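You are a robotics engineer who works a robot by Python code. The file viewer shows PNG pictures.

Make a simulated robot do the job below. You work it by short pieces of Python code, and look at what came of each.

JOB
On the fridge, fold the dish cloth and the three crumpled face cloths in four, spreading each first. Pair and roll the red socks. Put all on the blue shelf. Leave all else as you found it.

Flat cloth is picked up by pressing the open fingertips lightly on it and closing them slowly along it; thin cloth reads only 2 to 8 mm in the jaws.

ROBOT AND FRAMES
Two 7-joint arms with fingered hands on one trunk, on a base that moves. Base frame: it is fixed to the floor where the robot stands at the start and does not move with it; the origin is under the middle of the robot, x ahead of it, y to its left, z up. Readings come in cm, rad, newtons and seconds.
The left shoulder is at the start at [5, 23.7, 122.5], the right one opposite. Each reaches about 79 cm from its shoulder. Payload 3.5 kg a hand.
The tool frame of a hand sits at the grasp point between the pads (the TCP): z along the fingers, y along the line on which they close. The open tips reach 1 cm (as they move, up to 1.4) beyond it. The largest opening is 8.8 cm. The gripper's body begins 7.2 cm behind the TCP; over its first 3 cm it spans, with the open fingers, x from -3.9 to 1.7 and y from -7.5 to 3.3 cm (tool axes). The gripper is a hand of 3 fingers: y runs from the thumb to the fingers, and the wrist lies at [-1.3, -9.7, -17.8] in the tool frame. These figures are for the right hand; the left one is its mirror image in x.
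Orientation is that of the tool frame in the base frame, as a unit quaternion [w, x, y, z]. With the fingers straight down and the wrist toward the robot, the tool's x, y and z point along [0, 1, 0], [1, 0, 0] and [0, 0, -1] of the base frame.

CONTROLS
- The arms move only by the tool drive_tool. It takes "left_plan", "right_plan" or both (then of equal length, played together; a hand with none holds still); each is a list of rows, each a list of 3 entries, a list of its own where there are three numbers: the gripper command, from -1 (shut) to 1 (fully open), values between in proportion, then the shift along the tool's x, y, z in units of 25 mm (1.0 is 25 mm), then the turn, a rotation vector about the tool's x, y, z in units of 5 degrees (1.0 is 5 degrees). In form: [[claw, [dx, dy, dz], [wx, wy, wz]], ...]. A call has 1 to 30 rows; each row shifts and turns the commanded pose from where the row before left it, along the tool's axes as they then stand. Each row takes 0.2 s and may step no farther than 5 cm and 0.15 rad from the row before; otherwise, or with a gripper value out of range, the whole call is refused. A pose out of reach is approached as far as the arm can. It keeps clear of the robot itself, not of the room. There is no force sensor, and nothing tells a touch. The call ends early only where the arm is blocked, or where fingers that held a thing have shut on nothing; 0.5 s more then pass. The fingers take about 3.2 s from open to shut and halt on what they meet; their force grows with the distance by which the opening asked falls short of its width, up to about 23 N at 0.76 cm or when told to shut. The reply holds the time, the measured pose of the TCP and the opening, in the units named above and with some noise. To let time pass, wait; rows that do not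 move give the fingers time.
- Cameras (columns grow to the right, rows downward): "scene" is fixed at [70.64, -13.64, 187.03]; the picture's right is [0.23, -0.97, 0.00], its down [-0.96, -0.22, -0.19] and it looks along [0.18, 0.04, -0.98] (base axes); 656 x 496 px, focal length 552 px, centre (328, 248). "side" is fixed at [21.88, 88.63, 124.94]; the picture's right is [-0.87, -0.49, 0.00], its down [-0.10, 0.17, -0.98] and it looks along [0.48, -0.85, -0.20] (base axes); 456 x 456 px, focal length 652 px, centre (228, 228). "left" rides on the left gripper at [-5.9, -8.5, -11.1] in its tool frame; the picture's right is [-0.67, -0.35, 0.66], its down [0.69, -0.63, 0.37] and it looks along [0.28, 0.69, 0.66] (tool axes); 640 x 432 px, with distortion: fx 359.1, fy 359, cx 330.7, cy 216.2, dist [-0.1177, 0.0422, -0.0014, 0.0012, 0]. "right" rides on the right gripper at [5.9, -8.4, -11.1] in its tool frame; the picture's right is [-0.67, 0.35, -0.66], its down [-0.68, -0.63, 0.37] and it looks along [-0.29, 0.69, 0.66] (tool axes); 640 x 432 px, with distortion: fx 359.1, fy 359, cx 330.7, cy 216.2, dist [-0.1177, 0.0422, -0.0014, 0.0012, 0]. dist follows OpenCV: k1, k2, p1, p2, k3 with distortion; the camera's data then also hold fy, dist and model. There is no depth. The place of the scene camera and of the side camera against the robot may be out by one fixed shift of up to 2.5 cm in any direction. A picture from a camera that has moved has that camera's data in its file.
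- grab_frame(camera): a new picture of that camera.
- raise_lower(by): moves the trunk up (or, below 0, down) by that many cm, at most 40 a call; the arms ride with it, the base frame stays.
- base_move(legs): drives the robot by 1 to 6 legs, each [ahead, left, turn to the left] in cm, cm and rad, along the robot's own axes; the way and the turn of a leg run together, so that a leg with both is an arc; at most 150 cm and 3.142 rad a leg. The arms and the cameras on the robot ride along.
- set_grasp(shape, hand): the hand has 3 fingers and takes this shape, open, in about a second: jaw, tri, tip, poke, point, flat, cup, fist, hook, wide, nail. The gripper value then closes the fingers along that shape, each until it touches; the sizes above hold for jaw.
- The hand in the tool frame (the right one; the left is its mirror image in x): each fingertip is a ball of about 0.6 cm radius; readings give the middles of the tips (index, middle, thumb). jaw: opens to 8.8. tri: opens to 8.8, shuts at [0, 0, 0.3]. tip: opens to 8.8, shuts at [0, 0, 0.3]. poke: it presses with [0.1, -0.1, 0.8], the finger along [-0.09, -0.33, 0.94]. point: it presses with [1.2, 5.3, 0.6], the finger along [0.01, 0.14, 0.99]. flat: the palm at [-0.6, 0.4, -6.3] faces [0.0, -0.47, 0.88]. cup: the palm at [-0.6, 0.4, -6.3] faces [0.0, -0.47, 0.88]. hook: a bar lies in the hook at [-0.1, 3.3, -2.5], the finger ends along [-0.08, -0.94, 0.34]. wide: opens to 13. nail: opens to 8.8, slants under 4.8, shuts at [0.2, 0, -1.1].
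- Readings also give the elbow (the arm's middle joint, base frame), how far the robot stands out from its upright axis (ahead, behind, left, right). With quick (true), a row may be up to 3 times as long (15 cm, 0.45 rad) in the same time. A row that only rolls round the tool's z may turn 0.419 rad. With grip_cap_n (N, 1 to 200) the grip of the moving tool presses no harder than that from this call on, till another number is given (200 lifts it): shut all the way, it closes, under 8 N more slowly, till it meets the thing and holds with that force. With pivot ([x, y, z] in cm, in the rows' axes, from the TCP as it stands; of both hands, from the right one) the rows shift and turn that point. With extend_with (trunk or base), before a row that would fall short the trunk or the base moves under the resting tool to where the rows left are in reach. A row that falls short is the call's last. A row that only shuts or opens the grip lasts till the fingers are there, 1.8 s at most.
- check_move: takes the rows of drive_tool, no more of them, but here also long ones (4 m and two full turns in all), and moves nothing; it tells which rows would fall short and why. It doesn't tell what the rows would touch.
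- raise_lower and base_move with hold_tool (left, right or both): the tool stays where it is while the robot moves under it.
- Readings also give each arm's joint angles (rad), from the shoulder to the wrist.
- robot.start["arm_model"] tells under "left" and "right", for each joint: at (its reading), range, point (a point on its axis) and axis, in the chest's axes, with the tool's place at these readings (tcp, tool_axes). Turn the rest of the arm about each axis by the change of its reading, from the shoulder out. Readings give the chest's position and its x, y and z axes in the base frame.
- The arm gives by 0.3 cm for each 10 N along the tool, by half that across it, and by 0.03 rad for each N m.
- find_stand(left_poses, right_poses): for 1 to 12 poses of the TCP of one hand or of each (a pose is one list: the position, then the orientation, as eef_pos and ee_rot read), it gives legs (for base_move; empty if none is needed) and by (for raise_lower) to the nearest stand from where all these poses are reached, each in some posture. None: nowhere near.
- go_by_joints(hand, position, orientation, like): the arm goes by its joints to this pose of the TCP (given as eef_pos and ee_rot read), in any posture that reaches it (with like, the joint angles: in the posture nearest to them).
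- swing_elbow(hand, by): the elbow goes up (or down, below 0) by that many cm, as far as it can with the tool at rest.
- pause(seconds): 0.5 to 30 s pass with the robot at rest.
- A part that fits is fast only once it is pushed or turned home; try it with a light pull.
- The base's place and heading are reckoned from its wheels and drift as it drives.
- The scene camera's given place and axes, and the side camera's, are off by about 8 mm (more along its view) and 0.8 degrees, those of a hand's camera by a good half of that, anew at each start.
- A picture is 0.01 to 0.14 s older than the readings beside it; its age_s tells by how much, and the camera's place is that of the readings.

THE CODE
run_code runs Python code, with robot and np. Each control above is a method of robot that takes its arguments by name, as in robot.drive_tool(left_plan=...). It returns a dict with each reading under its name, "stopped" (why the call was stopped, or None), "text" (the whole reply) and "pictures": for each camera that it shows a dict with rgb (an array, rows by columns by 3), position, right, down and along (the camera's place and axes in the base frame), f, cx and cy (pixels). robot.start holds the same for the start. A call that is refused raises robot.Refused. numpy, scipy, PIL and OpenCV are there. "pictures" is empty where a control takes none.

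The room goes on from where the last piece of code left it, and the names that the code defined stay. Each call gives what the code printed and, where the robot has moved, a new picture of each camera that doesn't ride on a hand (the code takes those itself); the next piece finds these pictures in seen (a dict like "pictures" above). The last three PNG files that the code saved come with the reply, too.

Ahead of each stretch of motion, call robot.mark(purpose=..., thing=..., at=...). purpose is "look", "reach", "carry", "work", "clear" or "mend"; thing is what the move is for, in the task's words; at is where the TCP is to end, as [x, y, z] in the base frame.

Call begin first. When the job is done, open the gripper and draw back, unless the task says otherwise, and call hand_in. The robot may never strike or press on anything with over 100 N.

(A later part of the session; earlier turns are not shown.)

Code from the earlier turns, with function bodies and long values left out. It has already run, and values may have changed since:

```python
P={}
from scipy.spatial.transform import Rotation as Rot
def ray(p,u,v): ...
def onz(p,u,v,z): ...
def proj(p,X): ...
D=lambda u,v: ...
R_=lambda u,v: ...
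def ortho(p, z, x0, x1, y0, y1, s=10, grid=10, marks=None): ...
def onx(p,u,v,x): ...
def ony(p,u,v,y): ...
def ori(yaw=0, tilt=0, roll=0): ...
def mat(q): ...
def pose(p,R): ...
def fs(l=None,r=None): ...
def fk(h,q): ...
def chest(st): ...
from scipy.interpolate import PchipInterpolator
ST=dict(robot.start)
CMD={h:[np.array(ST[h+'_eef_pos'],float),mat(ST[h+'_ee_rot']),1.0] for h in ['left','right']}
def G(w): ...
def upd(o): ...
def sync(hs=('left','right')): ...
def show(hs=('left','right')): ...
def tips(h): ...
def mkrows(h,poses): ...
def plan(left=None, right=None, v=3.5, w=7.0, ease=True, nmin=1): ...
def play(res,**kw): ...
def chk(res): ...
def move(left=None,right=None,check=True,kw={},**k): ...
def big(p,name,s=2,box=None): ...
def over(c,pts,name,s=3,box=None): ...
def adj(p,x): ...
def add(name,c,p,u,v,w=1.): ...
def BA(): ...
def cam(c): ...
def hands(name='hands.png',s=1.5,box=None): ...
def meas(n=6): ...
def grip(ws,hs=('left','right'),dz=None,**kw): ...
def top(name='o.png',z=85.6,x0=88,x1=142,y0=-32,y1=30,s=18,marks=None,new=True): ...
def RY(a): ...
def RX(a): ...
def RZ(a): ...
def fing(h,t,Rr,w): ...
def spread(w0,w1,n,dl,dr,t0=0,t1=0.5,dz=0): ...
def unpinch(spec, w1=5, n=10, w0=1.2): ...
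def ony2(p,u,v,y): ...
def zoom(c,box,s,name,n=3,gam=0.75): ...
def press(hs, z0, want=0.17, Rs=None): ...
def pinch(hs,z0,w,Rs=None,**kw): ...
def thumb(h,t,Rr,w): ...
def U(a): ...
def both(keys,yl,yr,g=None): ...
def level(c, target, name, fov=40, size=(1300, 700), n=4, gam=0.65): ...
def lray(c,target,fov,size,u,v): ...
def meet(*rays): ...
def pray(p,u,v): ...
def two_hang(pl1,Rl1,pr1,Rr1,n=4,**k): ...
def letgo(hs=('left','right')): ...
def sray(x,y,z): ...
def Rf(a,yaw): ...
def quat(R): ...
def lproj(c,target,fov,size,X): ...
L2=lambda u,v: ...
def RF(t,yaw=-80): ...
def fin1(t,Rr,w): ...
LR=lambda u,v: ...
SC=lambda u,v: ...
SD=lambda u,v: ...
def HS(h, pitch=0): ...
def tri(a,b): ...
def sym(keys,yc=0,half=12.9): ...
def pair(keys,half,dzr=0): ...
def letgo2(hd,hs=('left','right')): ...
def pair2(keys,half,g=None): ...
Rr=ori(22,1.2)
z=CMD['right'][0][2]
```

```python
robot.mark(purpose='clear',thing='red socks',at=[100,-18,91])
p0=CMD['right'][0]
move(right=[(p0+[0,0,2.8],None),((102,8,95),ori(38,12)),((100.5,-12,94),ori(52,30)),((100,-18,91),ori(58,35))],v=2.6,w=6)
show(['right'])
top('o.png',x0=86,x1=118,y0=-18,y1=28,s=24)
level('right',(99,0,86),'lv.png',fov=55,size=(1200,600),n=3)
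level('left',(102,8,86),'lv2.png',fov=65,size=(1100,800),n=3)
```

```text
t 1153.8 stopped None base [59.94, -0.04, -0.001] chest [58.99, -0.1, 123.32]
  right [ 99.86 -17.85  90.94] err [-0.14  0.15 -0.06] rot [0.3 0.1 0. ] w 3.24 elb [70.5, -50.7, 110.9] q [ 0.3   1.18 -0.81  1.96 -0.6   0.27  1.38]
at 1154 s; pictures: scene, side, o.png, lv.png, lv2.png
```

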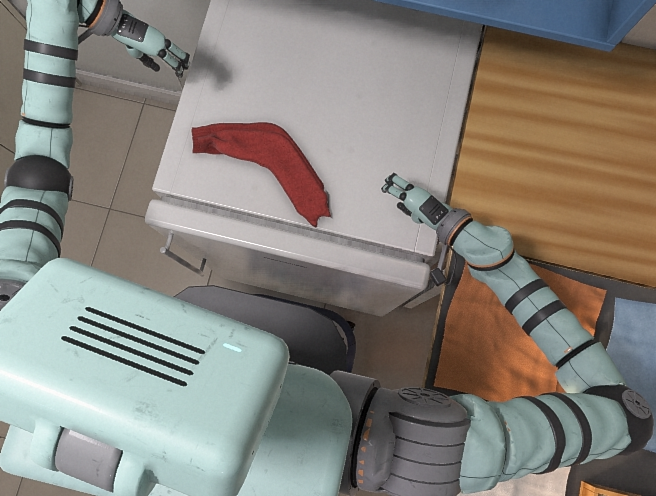

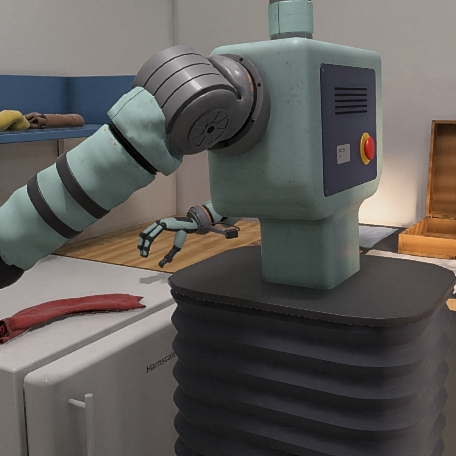

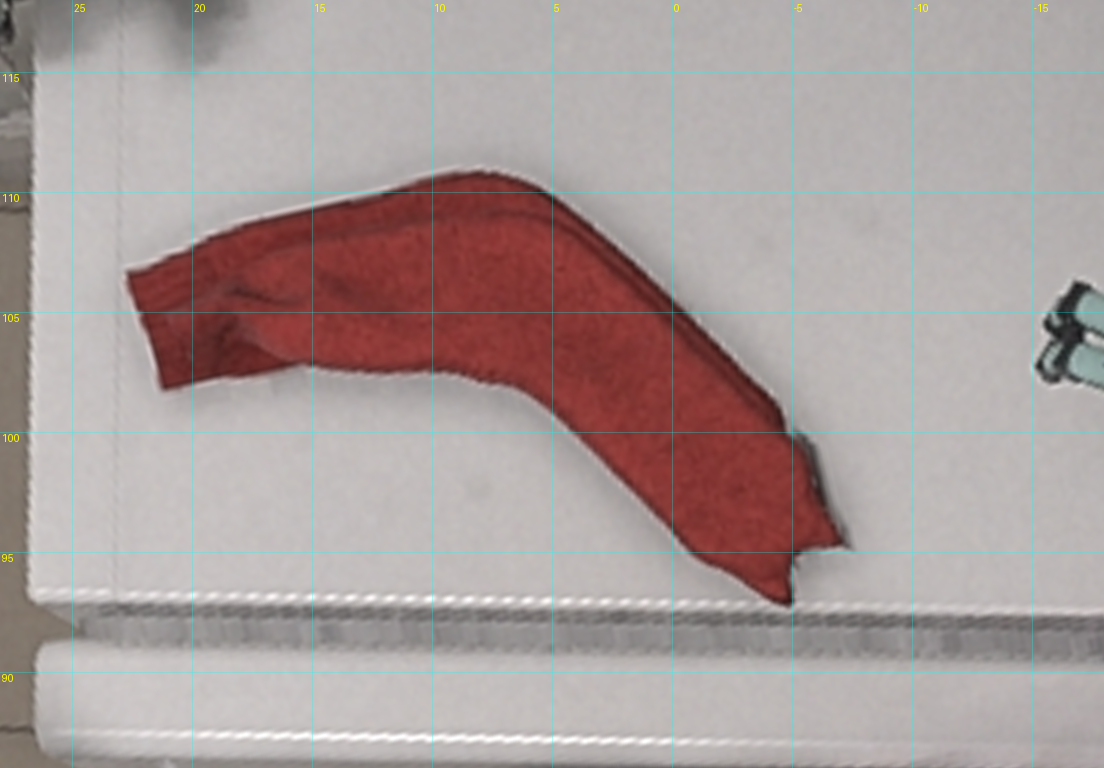

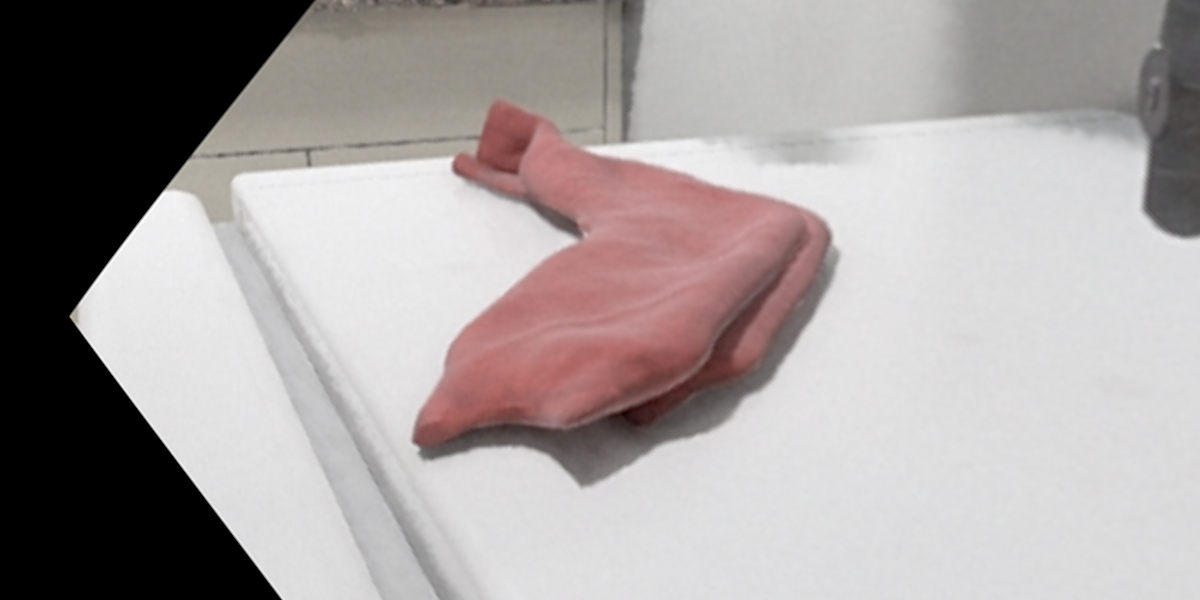

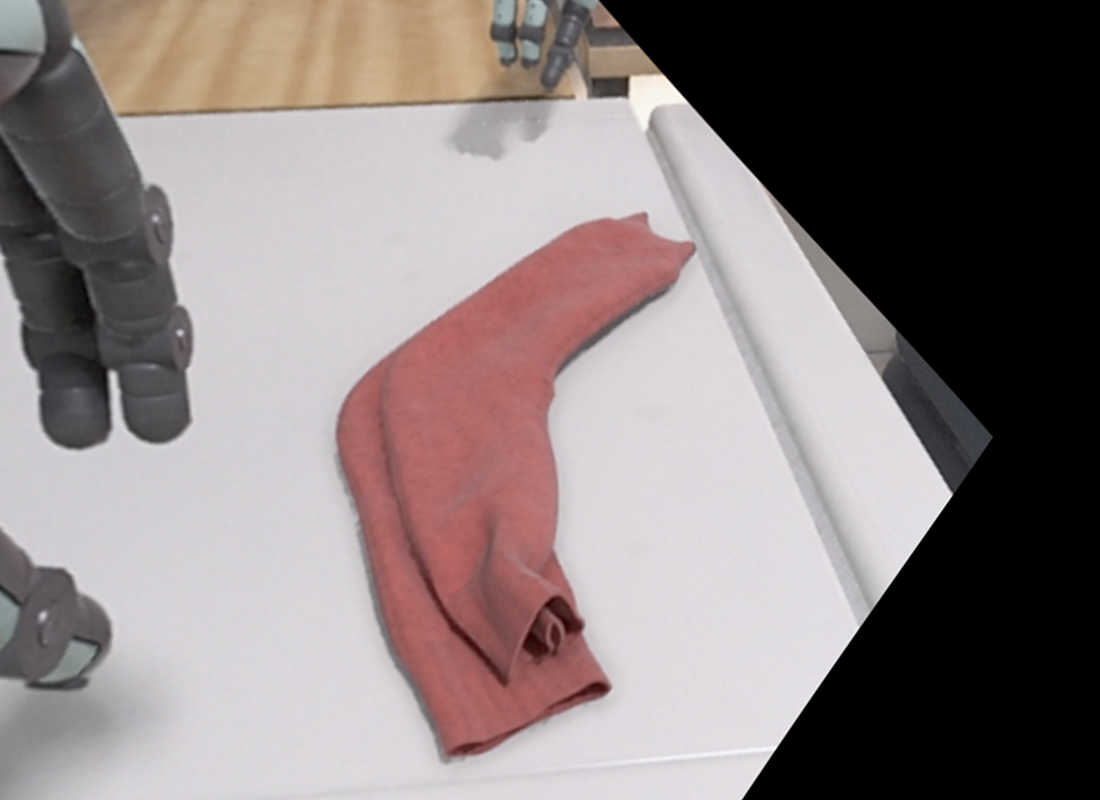

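```python
ZT=85.15
def TF(o,yaw,T,F,w=None,roll=0):
    # o: (x,y) of s=0; s runs toward the cuff (opposite to the hand's yaw); T,F: (s,z above the top) of thumb and finger tips
    u=np.array([np.cos(np.radians(yaw)),np.sin(np.radians(yaw)),0]); o3=np.array([o[0],o[1],ZT])
    t=o3-u*T[0]+[0,0,T[1]]; d=np.array([T[0]-F[0],F[1]-T[1]]); L=np.linalg.norm(d)
    tilt=np.degrees(np.arctan2(d[1],d[0])+np.arcsin(min(0.17/L,0.1)))
    ww=max(L-1.24,0); p,Rr,g=thumb('left',t,ori(yaw,tilt,roll),ww)
    return (p,Rr,g if w is None else G(w))
def sweep(keys,h='left',vt=0.6,dw=0.42,da=6.5,check=True):
    # keys: (ox,oy,yaw,Ts,Tz,Fs,Fz); fine rows with both tips on their paths
    K=np.array(keys,float); T=[0]
    for a,b in zip(K[:-1],K[1:]):
        pa,pb=[TF(k[:2],k[2],k[3:5],k[5:7]) for k in (a,b)]
        T.append(T[-1]+max(0.6,np.linalg.norm(pa[0]-pb[0])/vt/2,np.linalg.norm(a[3:5]-b[3:5])/vt,np.linalg.norm(a[5:7]-b[5:7])/vt,abs(pa[2]-pb[2])*4.4/dw,np.degrees(Rot.from_matrix(pa[1]@pb[1].T).magnitude())/da))
    T=np.array(T); N=int(np.ceil(T[-1]))
    while True:
        S=PchipInterpolator(T,K)(np.linspace(0,T[-1],N+1)[1:])
        res={h:[TF(k[:2],k[2],k[3:5],k[5:7]) for k in S]}
        if all(np.radians(np.linalg.norm(r[2])*5)<0.147 for r in mkrows(h,res[h])): break
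        N+=1
        if N>200: raise RuntimeError('first row too far')
    if check and not chk(res): raise RuntimeError('short')
    return res
def sz(o,yaw,h='left'):
    u=np.array([np.cos(np.radians(yaw)),np.sin(np.radians(yaw)),0]); n=np.array([-u[1],u[0],0]); t=tips(h)-[o[0],o[1],ZT]
    return np.stack([-t@u,t[:,2],t@n],1).round(2)
o1=(97.2,-3.0); y1=-135
A=TF(o1,y1,(3.2,3.6),(-4.7,3.6))
keys=[((104,10,96),ori(-118,4),A[2]),(A[0]+[0.3,0.5,2],A[1],A[2]),A]
test=keys+[TF(o1,y1,(3.2,0.9),(-4.7,0.7)),TF(o1,y1,(3.2,0.9),(2.0,1.9)),TF((104,-6),-115,(3.2,2.5),(2.0,3.5)),TF((108,-10),-92,(3.2,2.5),(2.0,3.5)),TF((108,-10),-92,(4.5,1.5),(3.7,2.7)),TF((108,-10),-92,(9,2.5),(3.7,1.5)),TF((108,-10),-92,(9,1.0),(2,0.6)),TF((108,-10),-65,(12,1.5),(11,3))]
print(chk(plan(left=test)))
robot.mark(purpose='reach',thing='red socks',at=[float(a) for a in A[0]])
move(left=keys,v=3,w=7)
show(['left']); print(sz(o1,y1))
T=tips('left')
cam('left'); ortho(P['left'],86.2,88,110,-14,10,36,grid=5,marks=[t[:2] for t in T]).save('oh.png')
level('right',(97,-3,87),'lv.png',fov=45,size=(1200,600),n=3)
level('left',(97,-3,86.5),'lv2.png',fov=70,size=(1100,800),n=2)
```

```text
True
t 1157.2 stopped None base [59.94, -0.04, -0.001] chest [58.99, -0.21, 123.26]
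  left [96.61 -3.63 89.08] err [-0.06 -0.1   0.1 ] rot [0.3 0.4 0.1] w 6.66 elb [86.2, 24.5, 102.9] q [ 0.82  0.2  -0.74  1.41  2.01 -2.03 -0.64]
[[-4.69  3.58 -0.43]
 [-4.81  3.6   0.93]
 [ 3.14  3.64 -0.06]]
at 1157 s; pictures: scene, side, oh.png, lv.png, lv2.png
```

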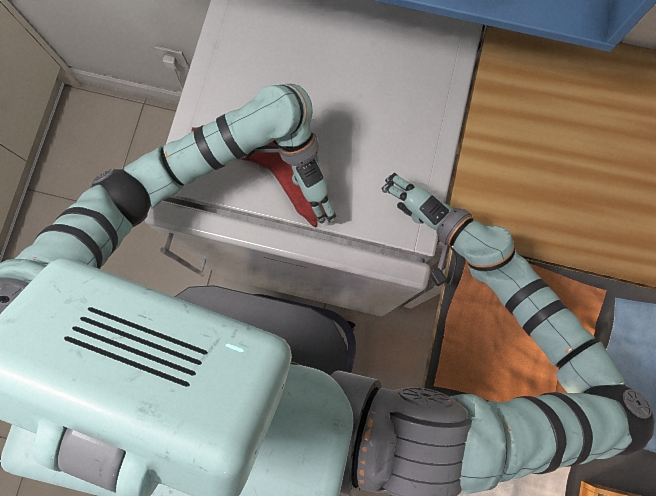

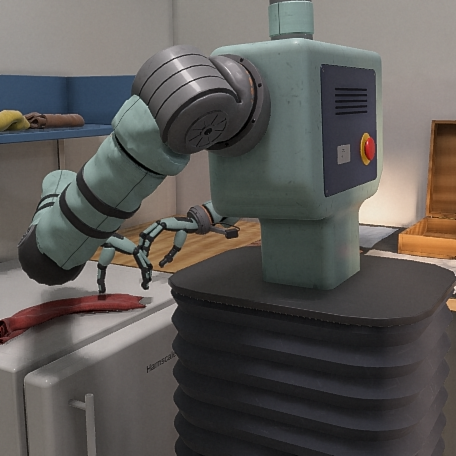

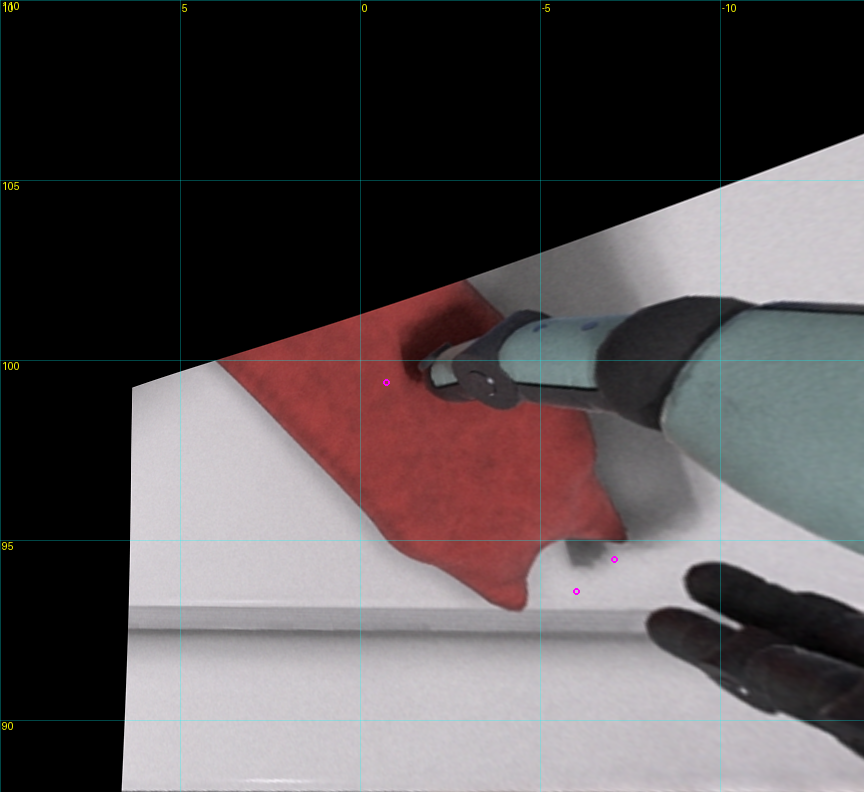

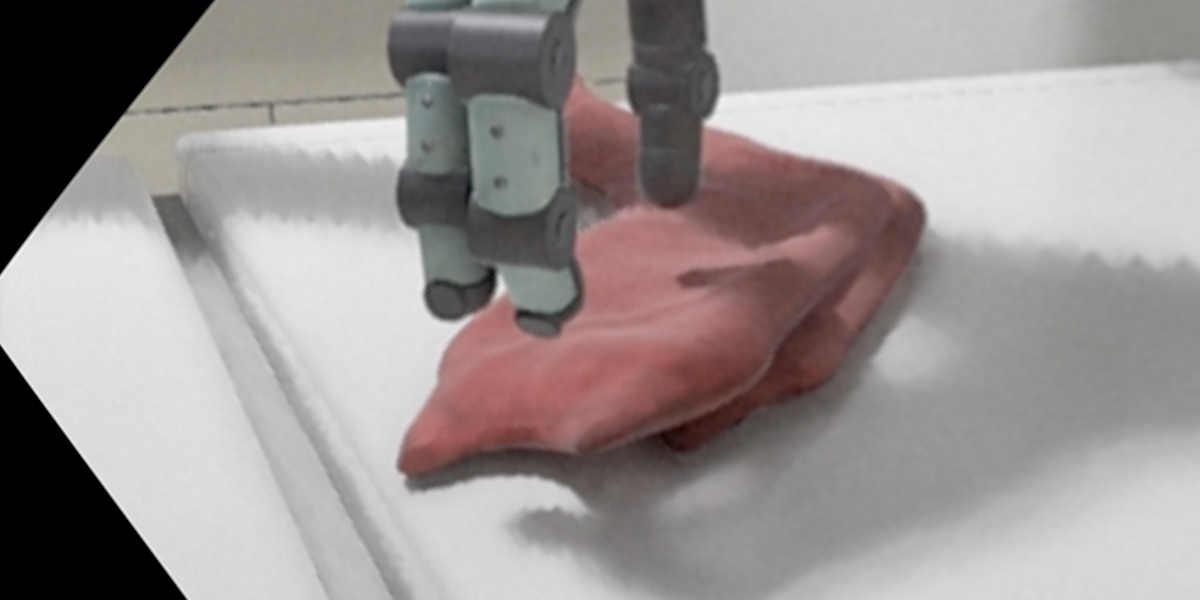

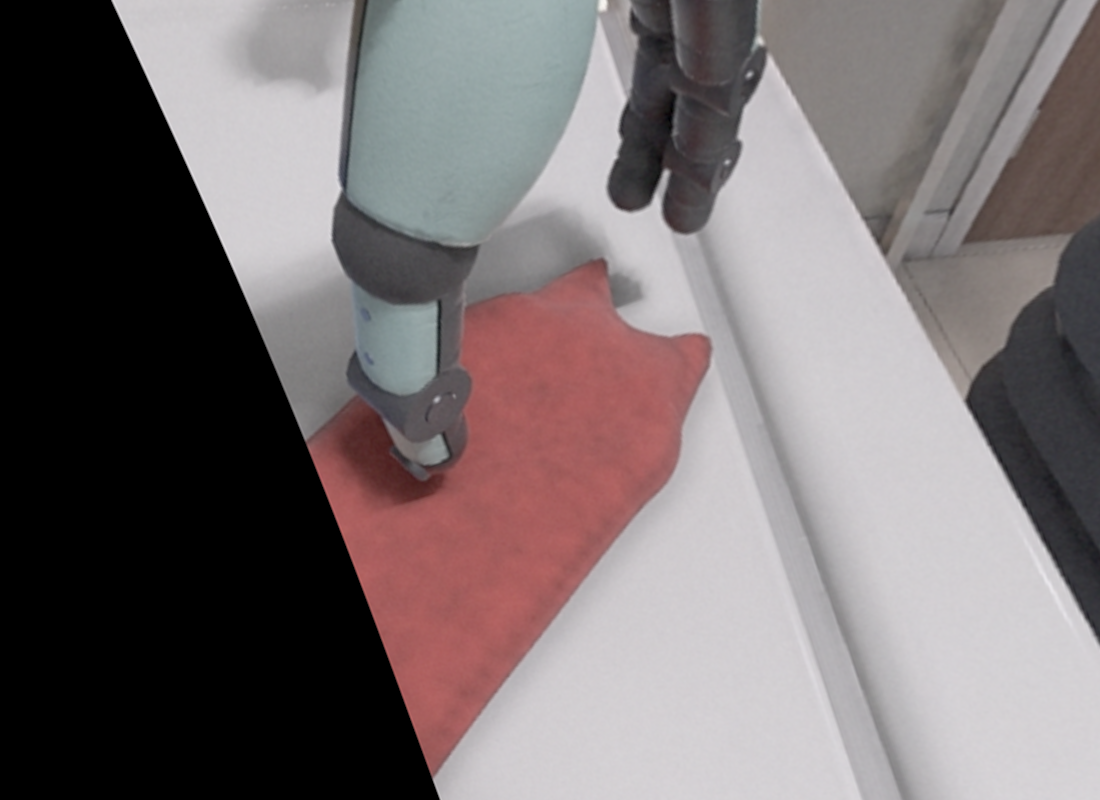

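```python
robot.mark(purpose='work',thing='red socks',at=[98.2,-1.9,86.3])
o1=(97.25,-2.95)
K=lambda T,F,o=None,y=None:(*(o1 if o is None else o),(y1 if y is None else y),*T,*F)
play(sweep([K((3.2,3.6),(-4.7,3.6)),K((3.1,1.6),(-4.7,1.4)),K((3.0,0.95),(-4.6,0.78)),K((3.0,0.92),(-1.0,0.74))]))
show(['left']); print(sz(o1,y1))
level('right',(97,-3,87),'lv.png',fov=45,size=(1200,600),n=2)
level('left',(98,-2,86.5),'lv2.png',fov=70,size=(1100,800),n=2)
zoom('side',(50,240,190,340),8,'s.png',n=2)
```

```text
t 1160.8 stopped None base [59.94, -0.04, -0.001] chest [58.99, -0.2, 123.33]
  left [97.94 -2.34 86.31] err [-0.02 -0.1   0.1 ] rot [-0.3  0.3 -0. ] w 2.32 elb [86.3, 25.1, 103.1] q [ 0.82  0.22 -0.78  1.33  1.97 -1.94 -0.78]
[[-0.31  1.07 -0.49]
 [-0.57  1.04  0.91]
 [ 1.36  1.29 -0.08]]
at 1161 s; pictures: scene, side, lv.png, lv2.png, s.png
```

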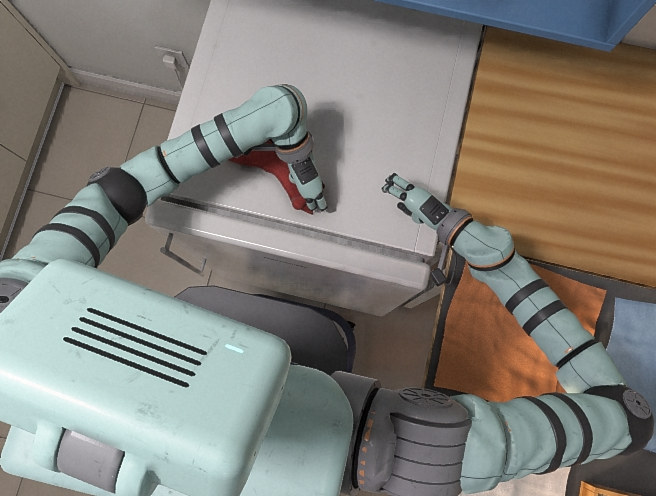

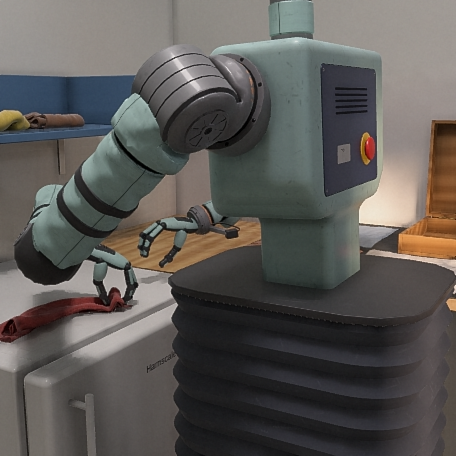

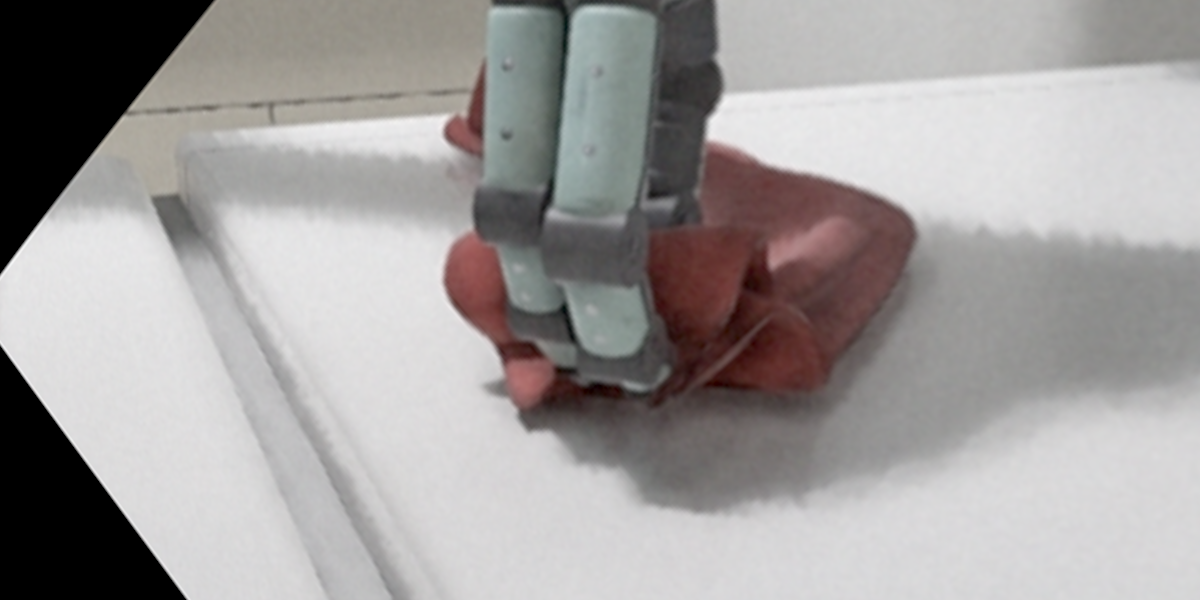

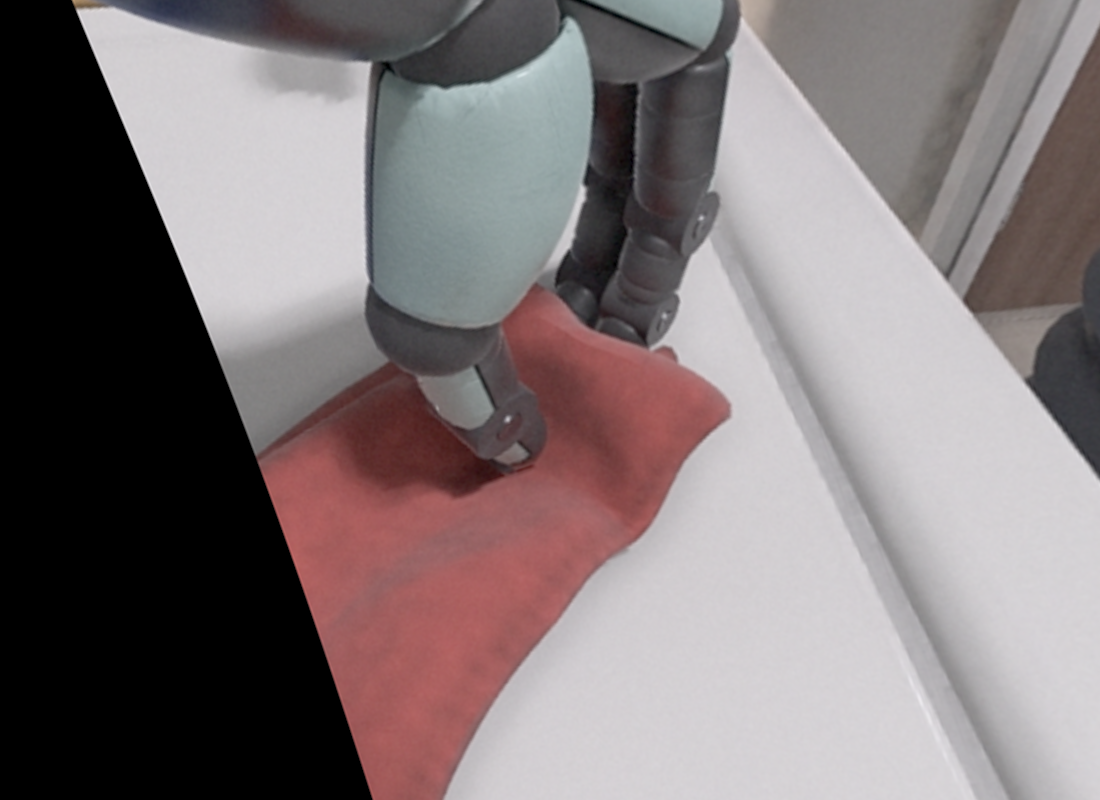

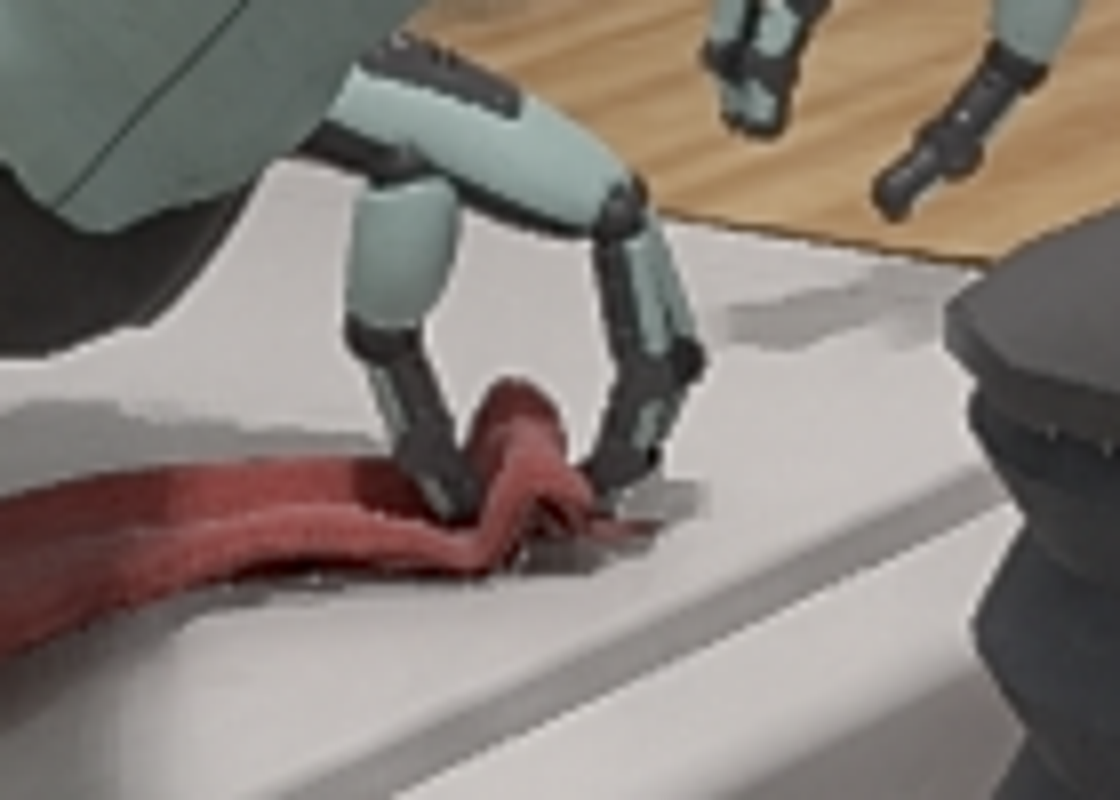

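```python
play(sweep([K((3.0,0.92),(-1.0,0.74)),K((3.0,0.92),(-0.7,1.5)),K((3.0,0.92),(-0.2,2.5)),K((3.0,0.92),(0.3,3.2))],vt=0.45))
show(['left']); print(sz(o1,y1))
level('right',(97,-3,87),'lv.png',fov=45,size=(1200,600),n=2)
level('left',(98,-2,87),'lv2.png',fov=70,size=(1100,800),n=2)
zoom('side',(50,240,190,340),8,'s.png',n=2)
```

```text
t 1163.2 stopped None base [59.94, -0.04, -0.001] chest [59.0, -0.22, 123.33]
  left [98.54 -1.82 87.49] err [ 0.01 -0.15  0.11] rot [ 0.1  0.3 -0.1] w 1.88 elb [88.2, 20.3, 105.5] q [ 0.94  0.08 -0.58  0.5   2.75 -2.34 -1.1 ]
[[ 0.52  3.01 -0.36]
 [ 0.46  3.16  1.02]
 [ 2.61  1.31  0.05]]
at 1163 s; pictures: scene, side, lv.png, lv2.png, s.png
```

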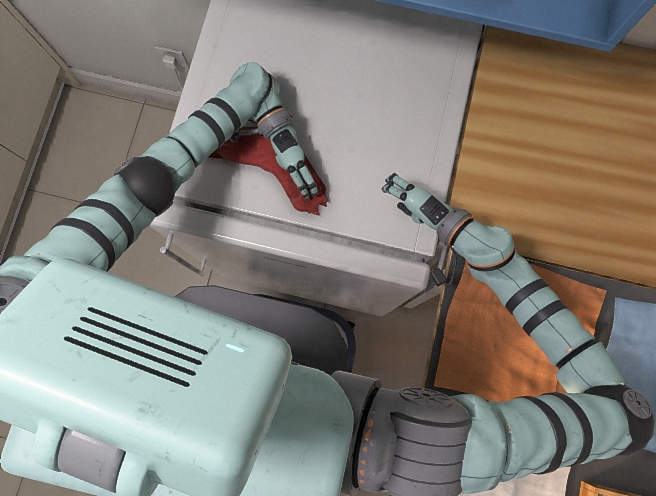

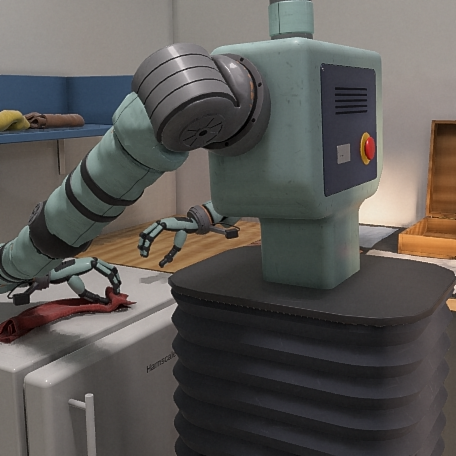

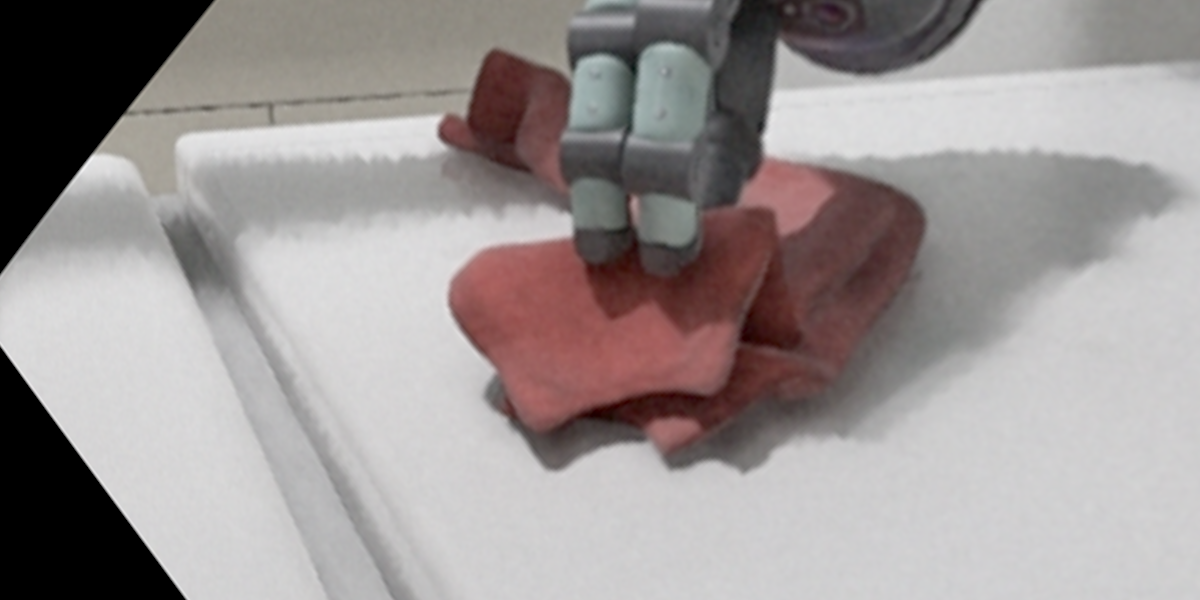

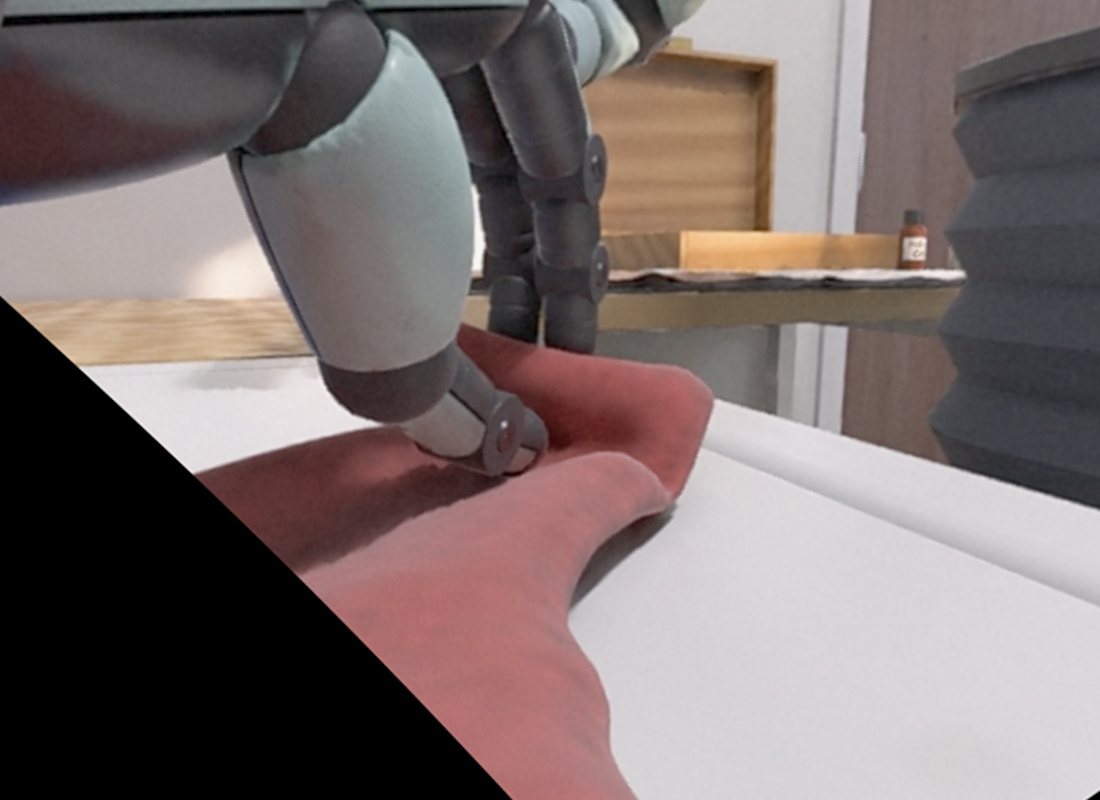

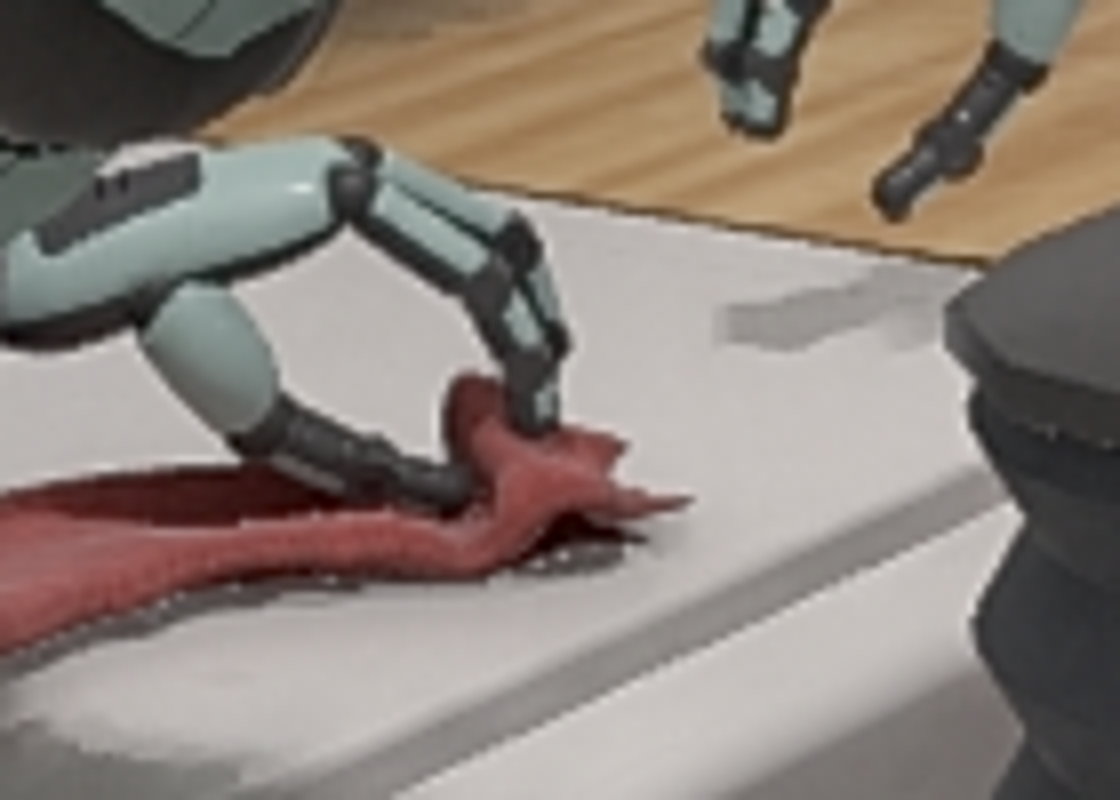

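```python
robot.mark(purpose='mend',thing='red socks',at=[102.3,2.1,86.2])
play(sweep([K((3.0,0.92),(0.3,3.2)),K((4.2,2.6),(0.3,4.6)),K((7.5,3.6),(1.8,4.6)),K((10.3,3.2),(3.6,3.4))],vt=1.0,dw=0.55))
show(['left']); print(sz(o1,y1))
T=tips('left')
cam('left'); ortho(P['left'],86.4,90,112,-10,12,36,grid=5,marks=[t[:2] for t in T]).save('oh.png')
level('right',(99,-1,87),'lv.png',fov=45,size=(1200,600),n=2)
zoom('side',(30,240,170,340),8,'s.png',n=2)
```

```text
t 1165.6 stopped None base [59.94, -0.04, -0.001] chest [59.01, -0.19, 123.33]
  left [102.22   1.86  88.78] err [ 0.05 -0.11  0.1 ] rot [-0.1 -0.  -0. ] w 5.42 elb [88.3, 26.9, 105.6] q [ 0.9   0.3  -0.72  1.21  2.15 -2.04 -0.85]
[[ 3.67  3.56 -0.41]
 [ 3.63  3.33  0.94]
 [10.34  3.13  0.17]]
at 1166 s; pictures: scene, side, oh.png, lv.png, s.png
```

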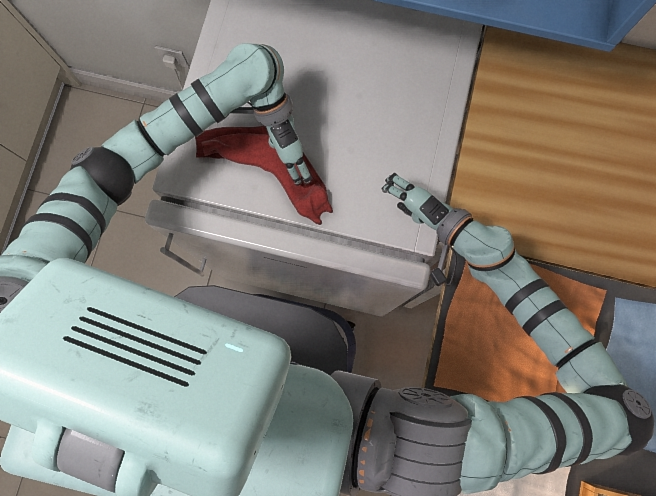

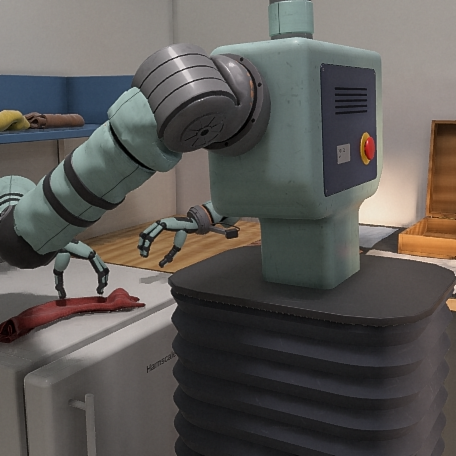

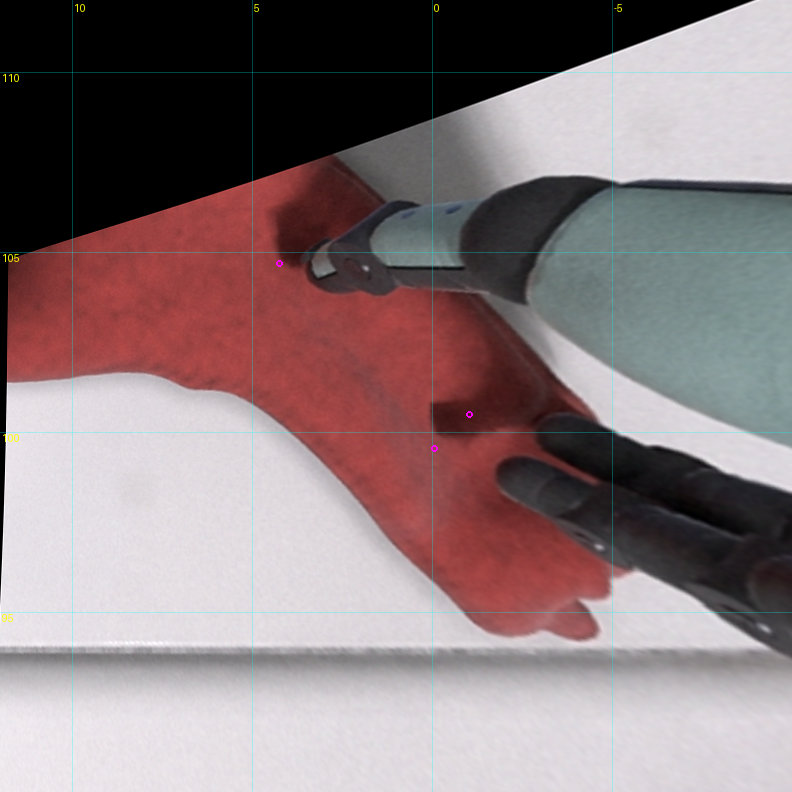

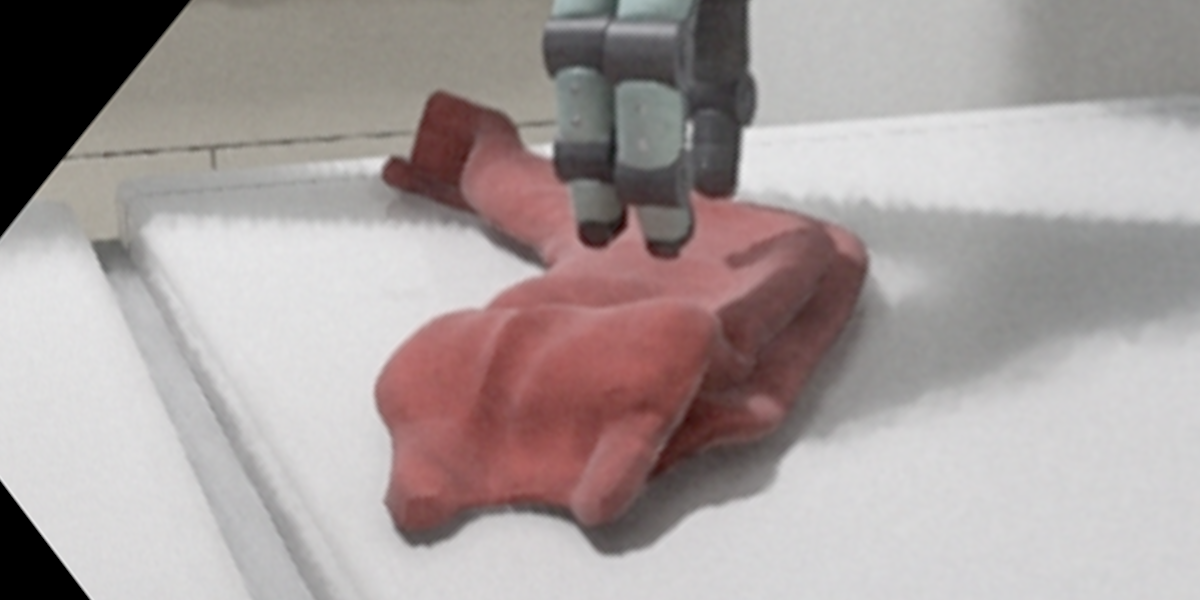

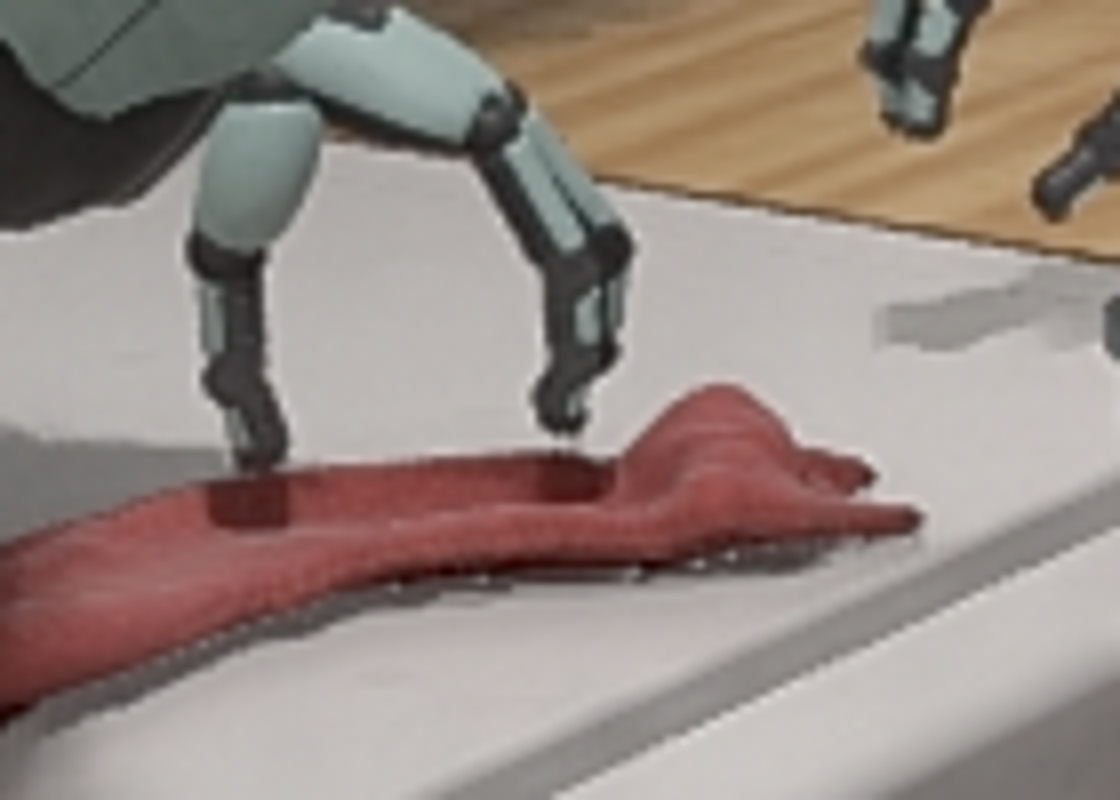

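```python
robot.mark(purpose='reach',thing='red socks',at=[102.2,2.0,86.2])
move(left=[((102.2,2.0,87.3),ori(-135,1.2))],v=1.0)
dz=press(['left'],86.2,want=0.22)
grip(list(np.arange(5.0,1.25,-0.4))+[0,0,0],hs=['left'],dz=dz)
show(['left']); print(ST['left_fingertips'])
level('right',(99,-1,87),'lv.png',fov=45,size=(1200,600),n=2)
level('left',(102,2,87),'lv2.png',fov=70,size=(1100,800),n=2)
zoom('side',(30,240,170,340),8,'s.png',n=2)
```

```text
press {'left': (86.38, np.float64(0.18))}
  tips left [[99.47, -0.07, 86.2], [100.4, -1.04, 85.97], [104.59, 4.2, 86.02]]
t 1172.5 stopped None base [59.94, -0.04, -0.001] chest [58.96, -0.19, 123.33]
  left [102.19   1.89  86.29] err [-0.01 -0.11  0.19] rot [-0.1  0.3 -0. ] w 1.0 elb [87.7, 26.3, 104.8] q [ 0.87  0.27 -0.72  1.17  2.06 -2.   -0.91]
[[-0.04, 1.09, 0.16], [0.91, 1.0, 0.17], [0.11, -0.46, -0.03]]
at 1173 s; pictures: scene, side, lv.png, lv2.png, s.png
```

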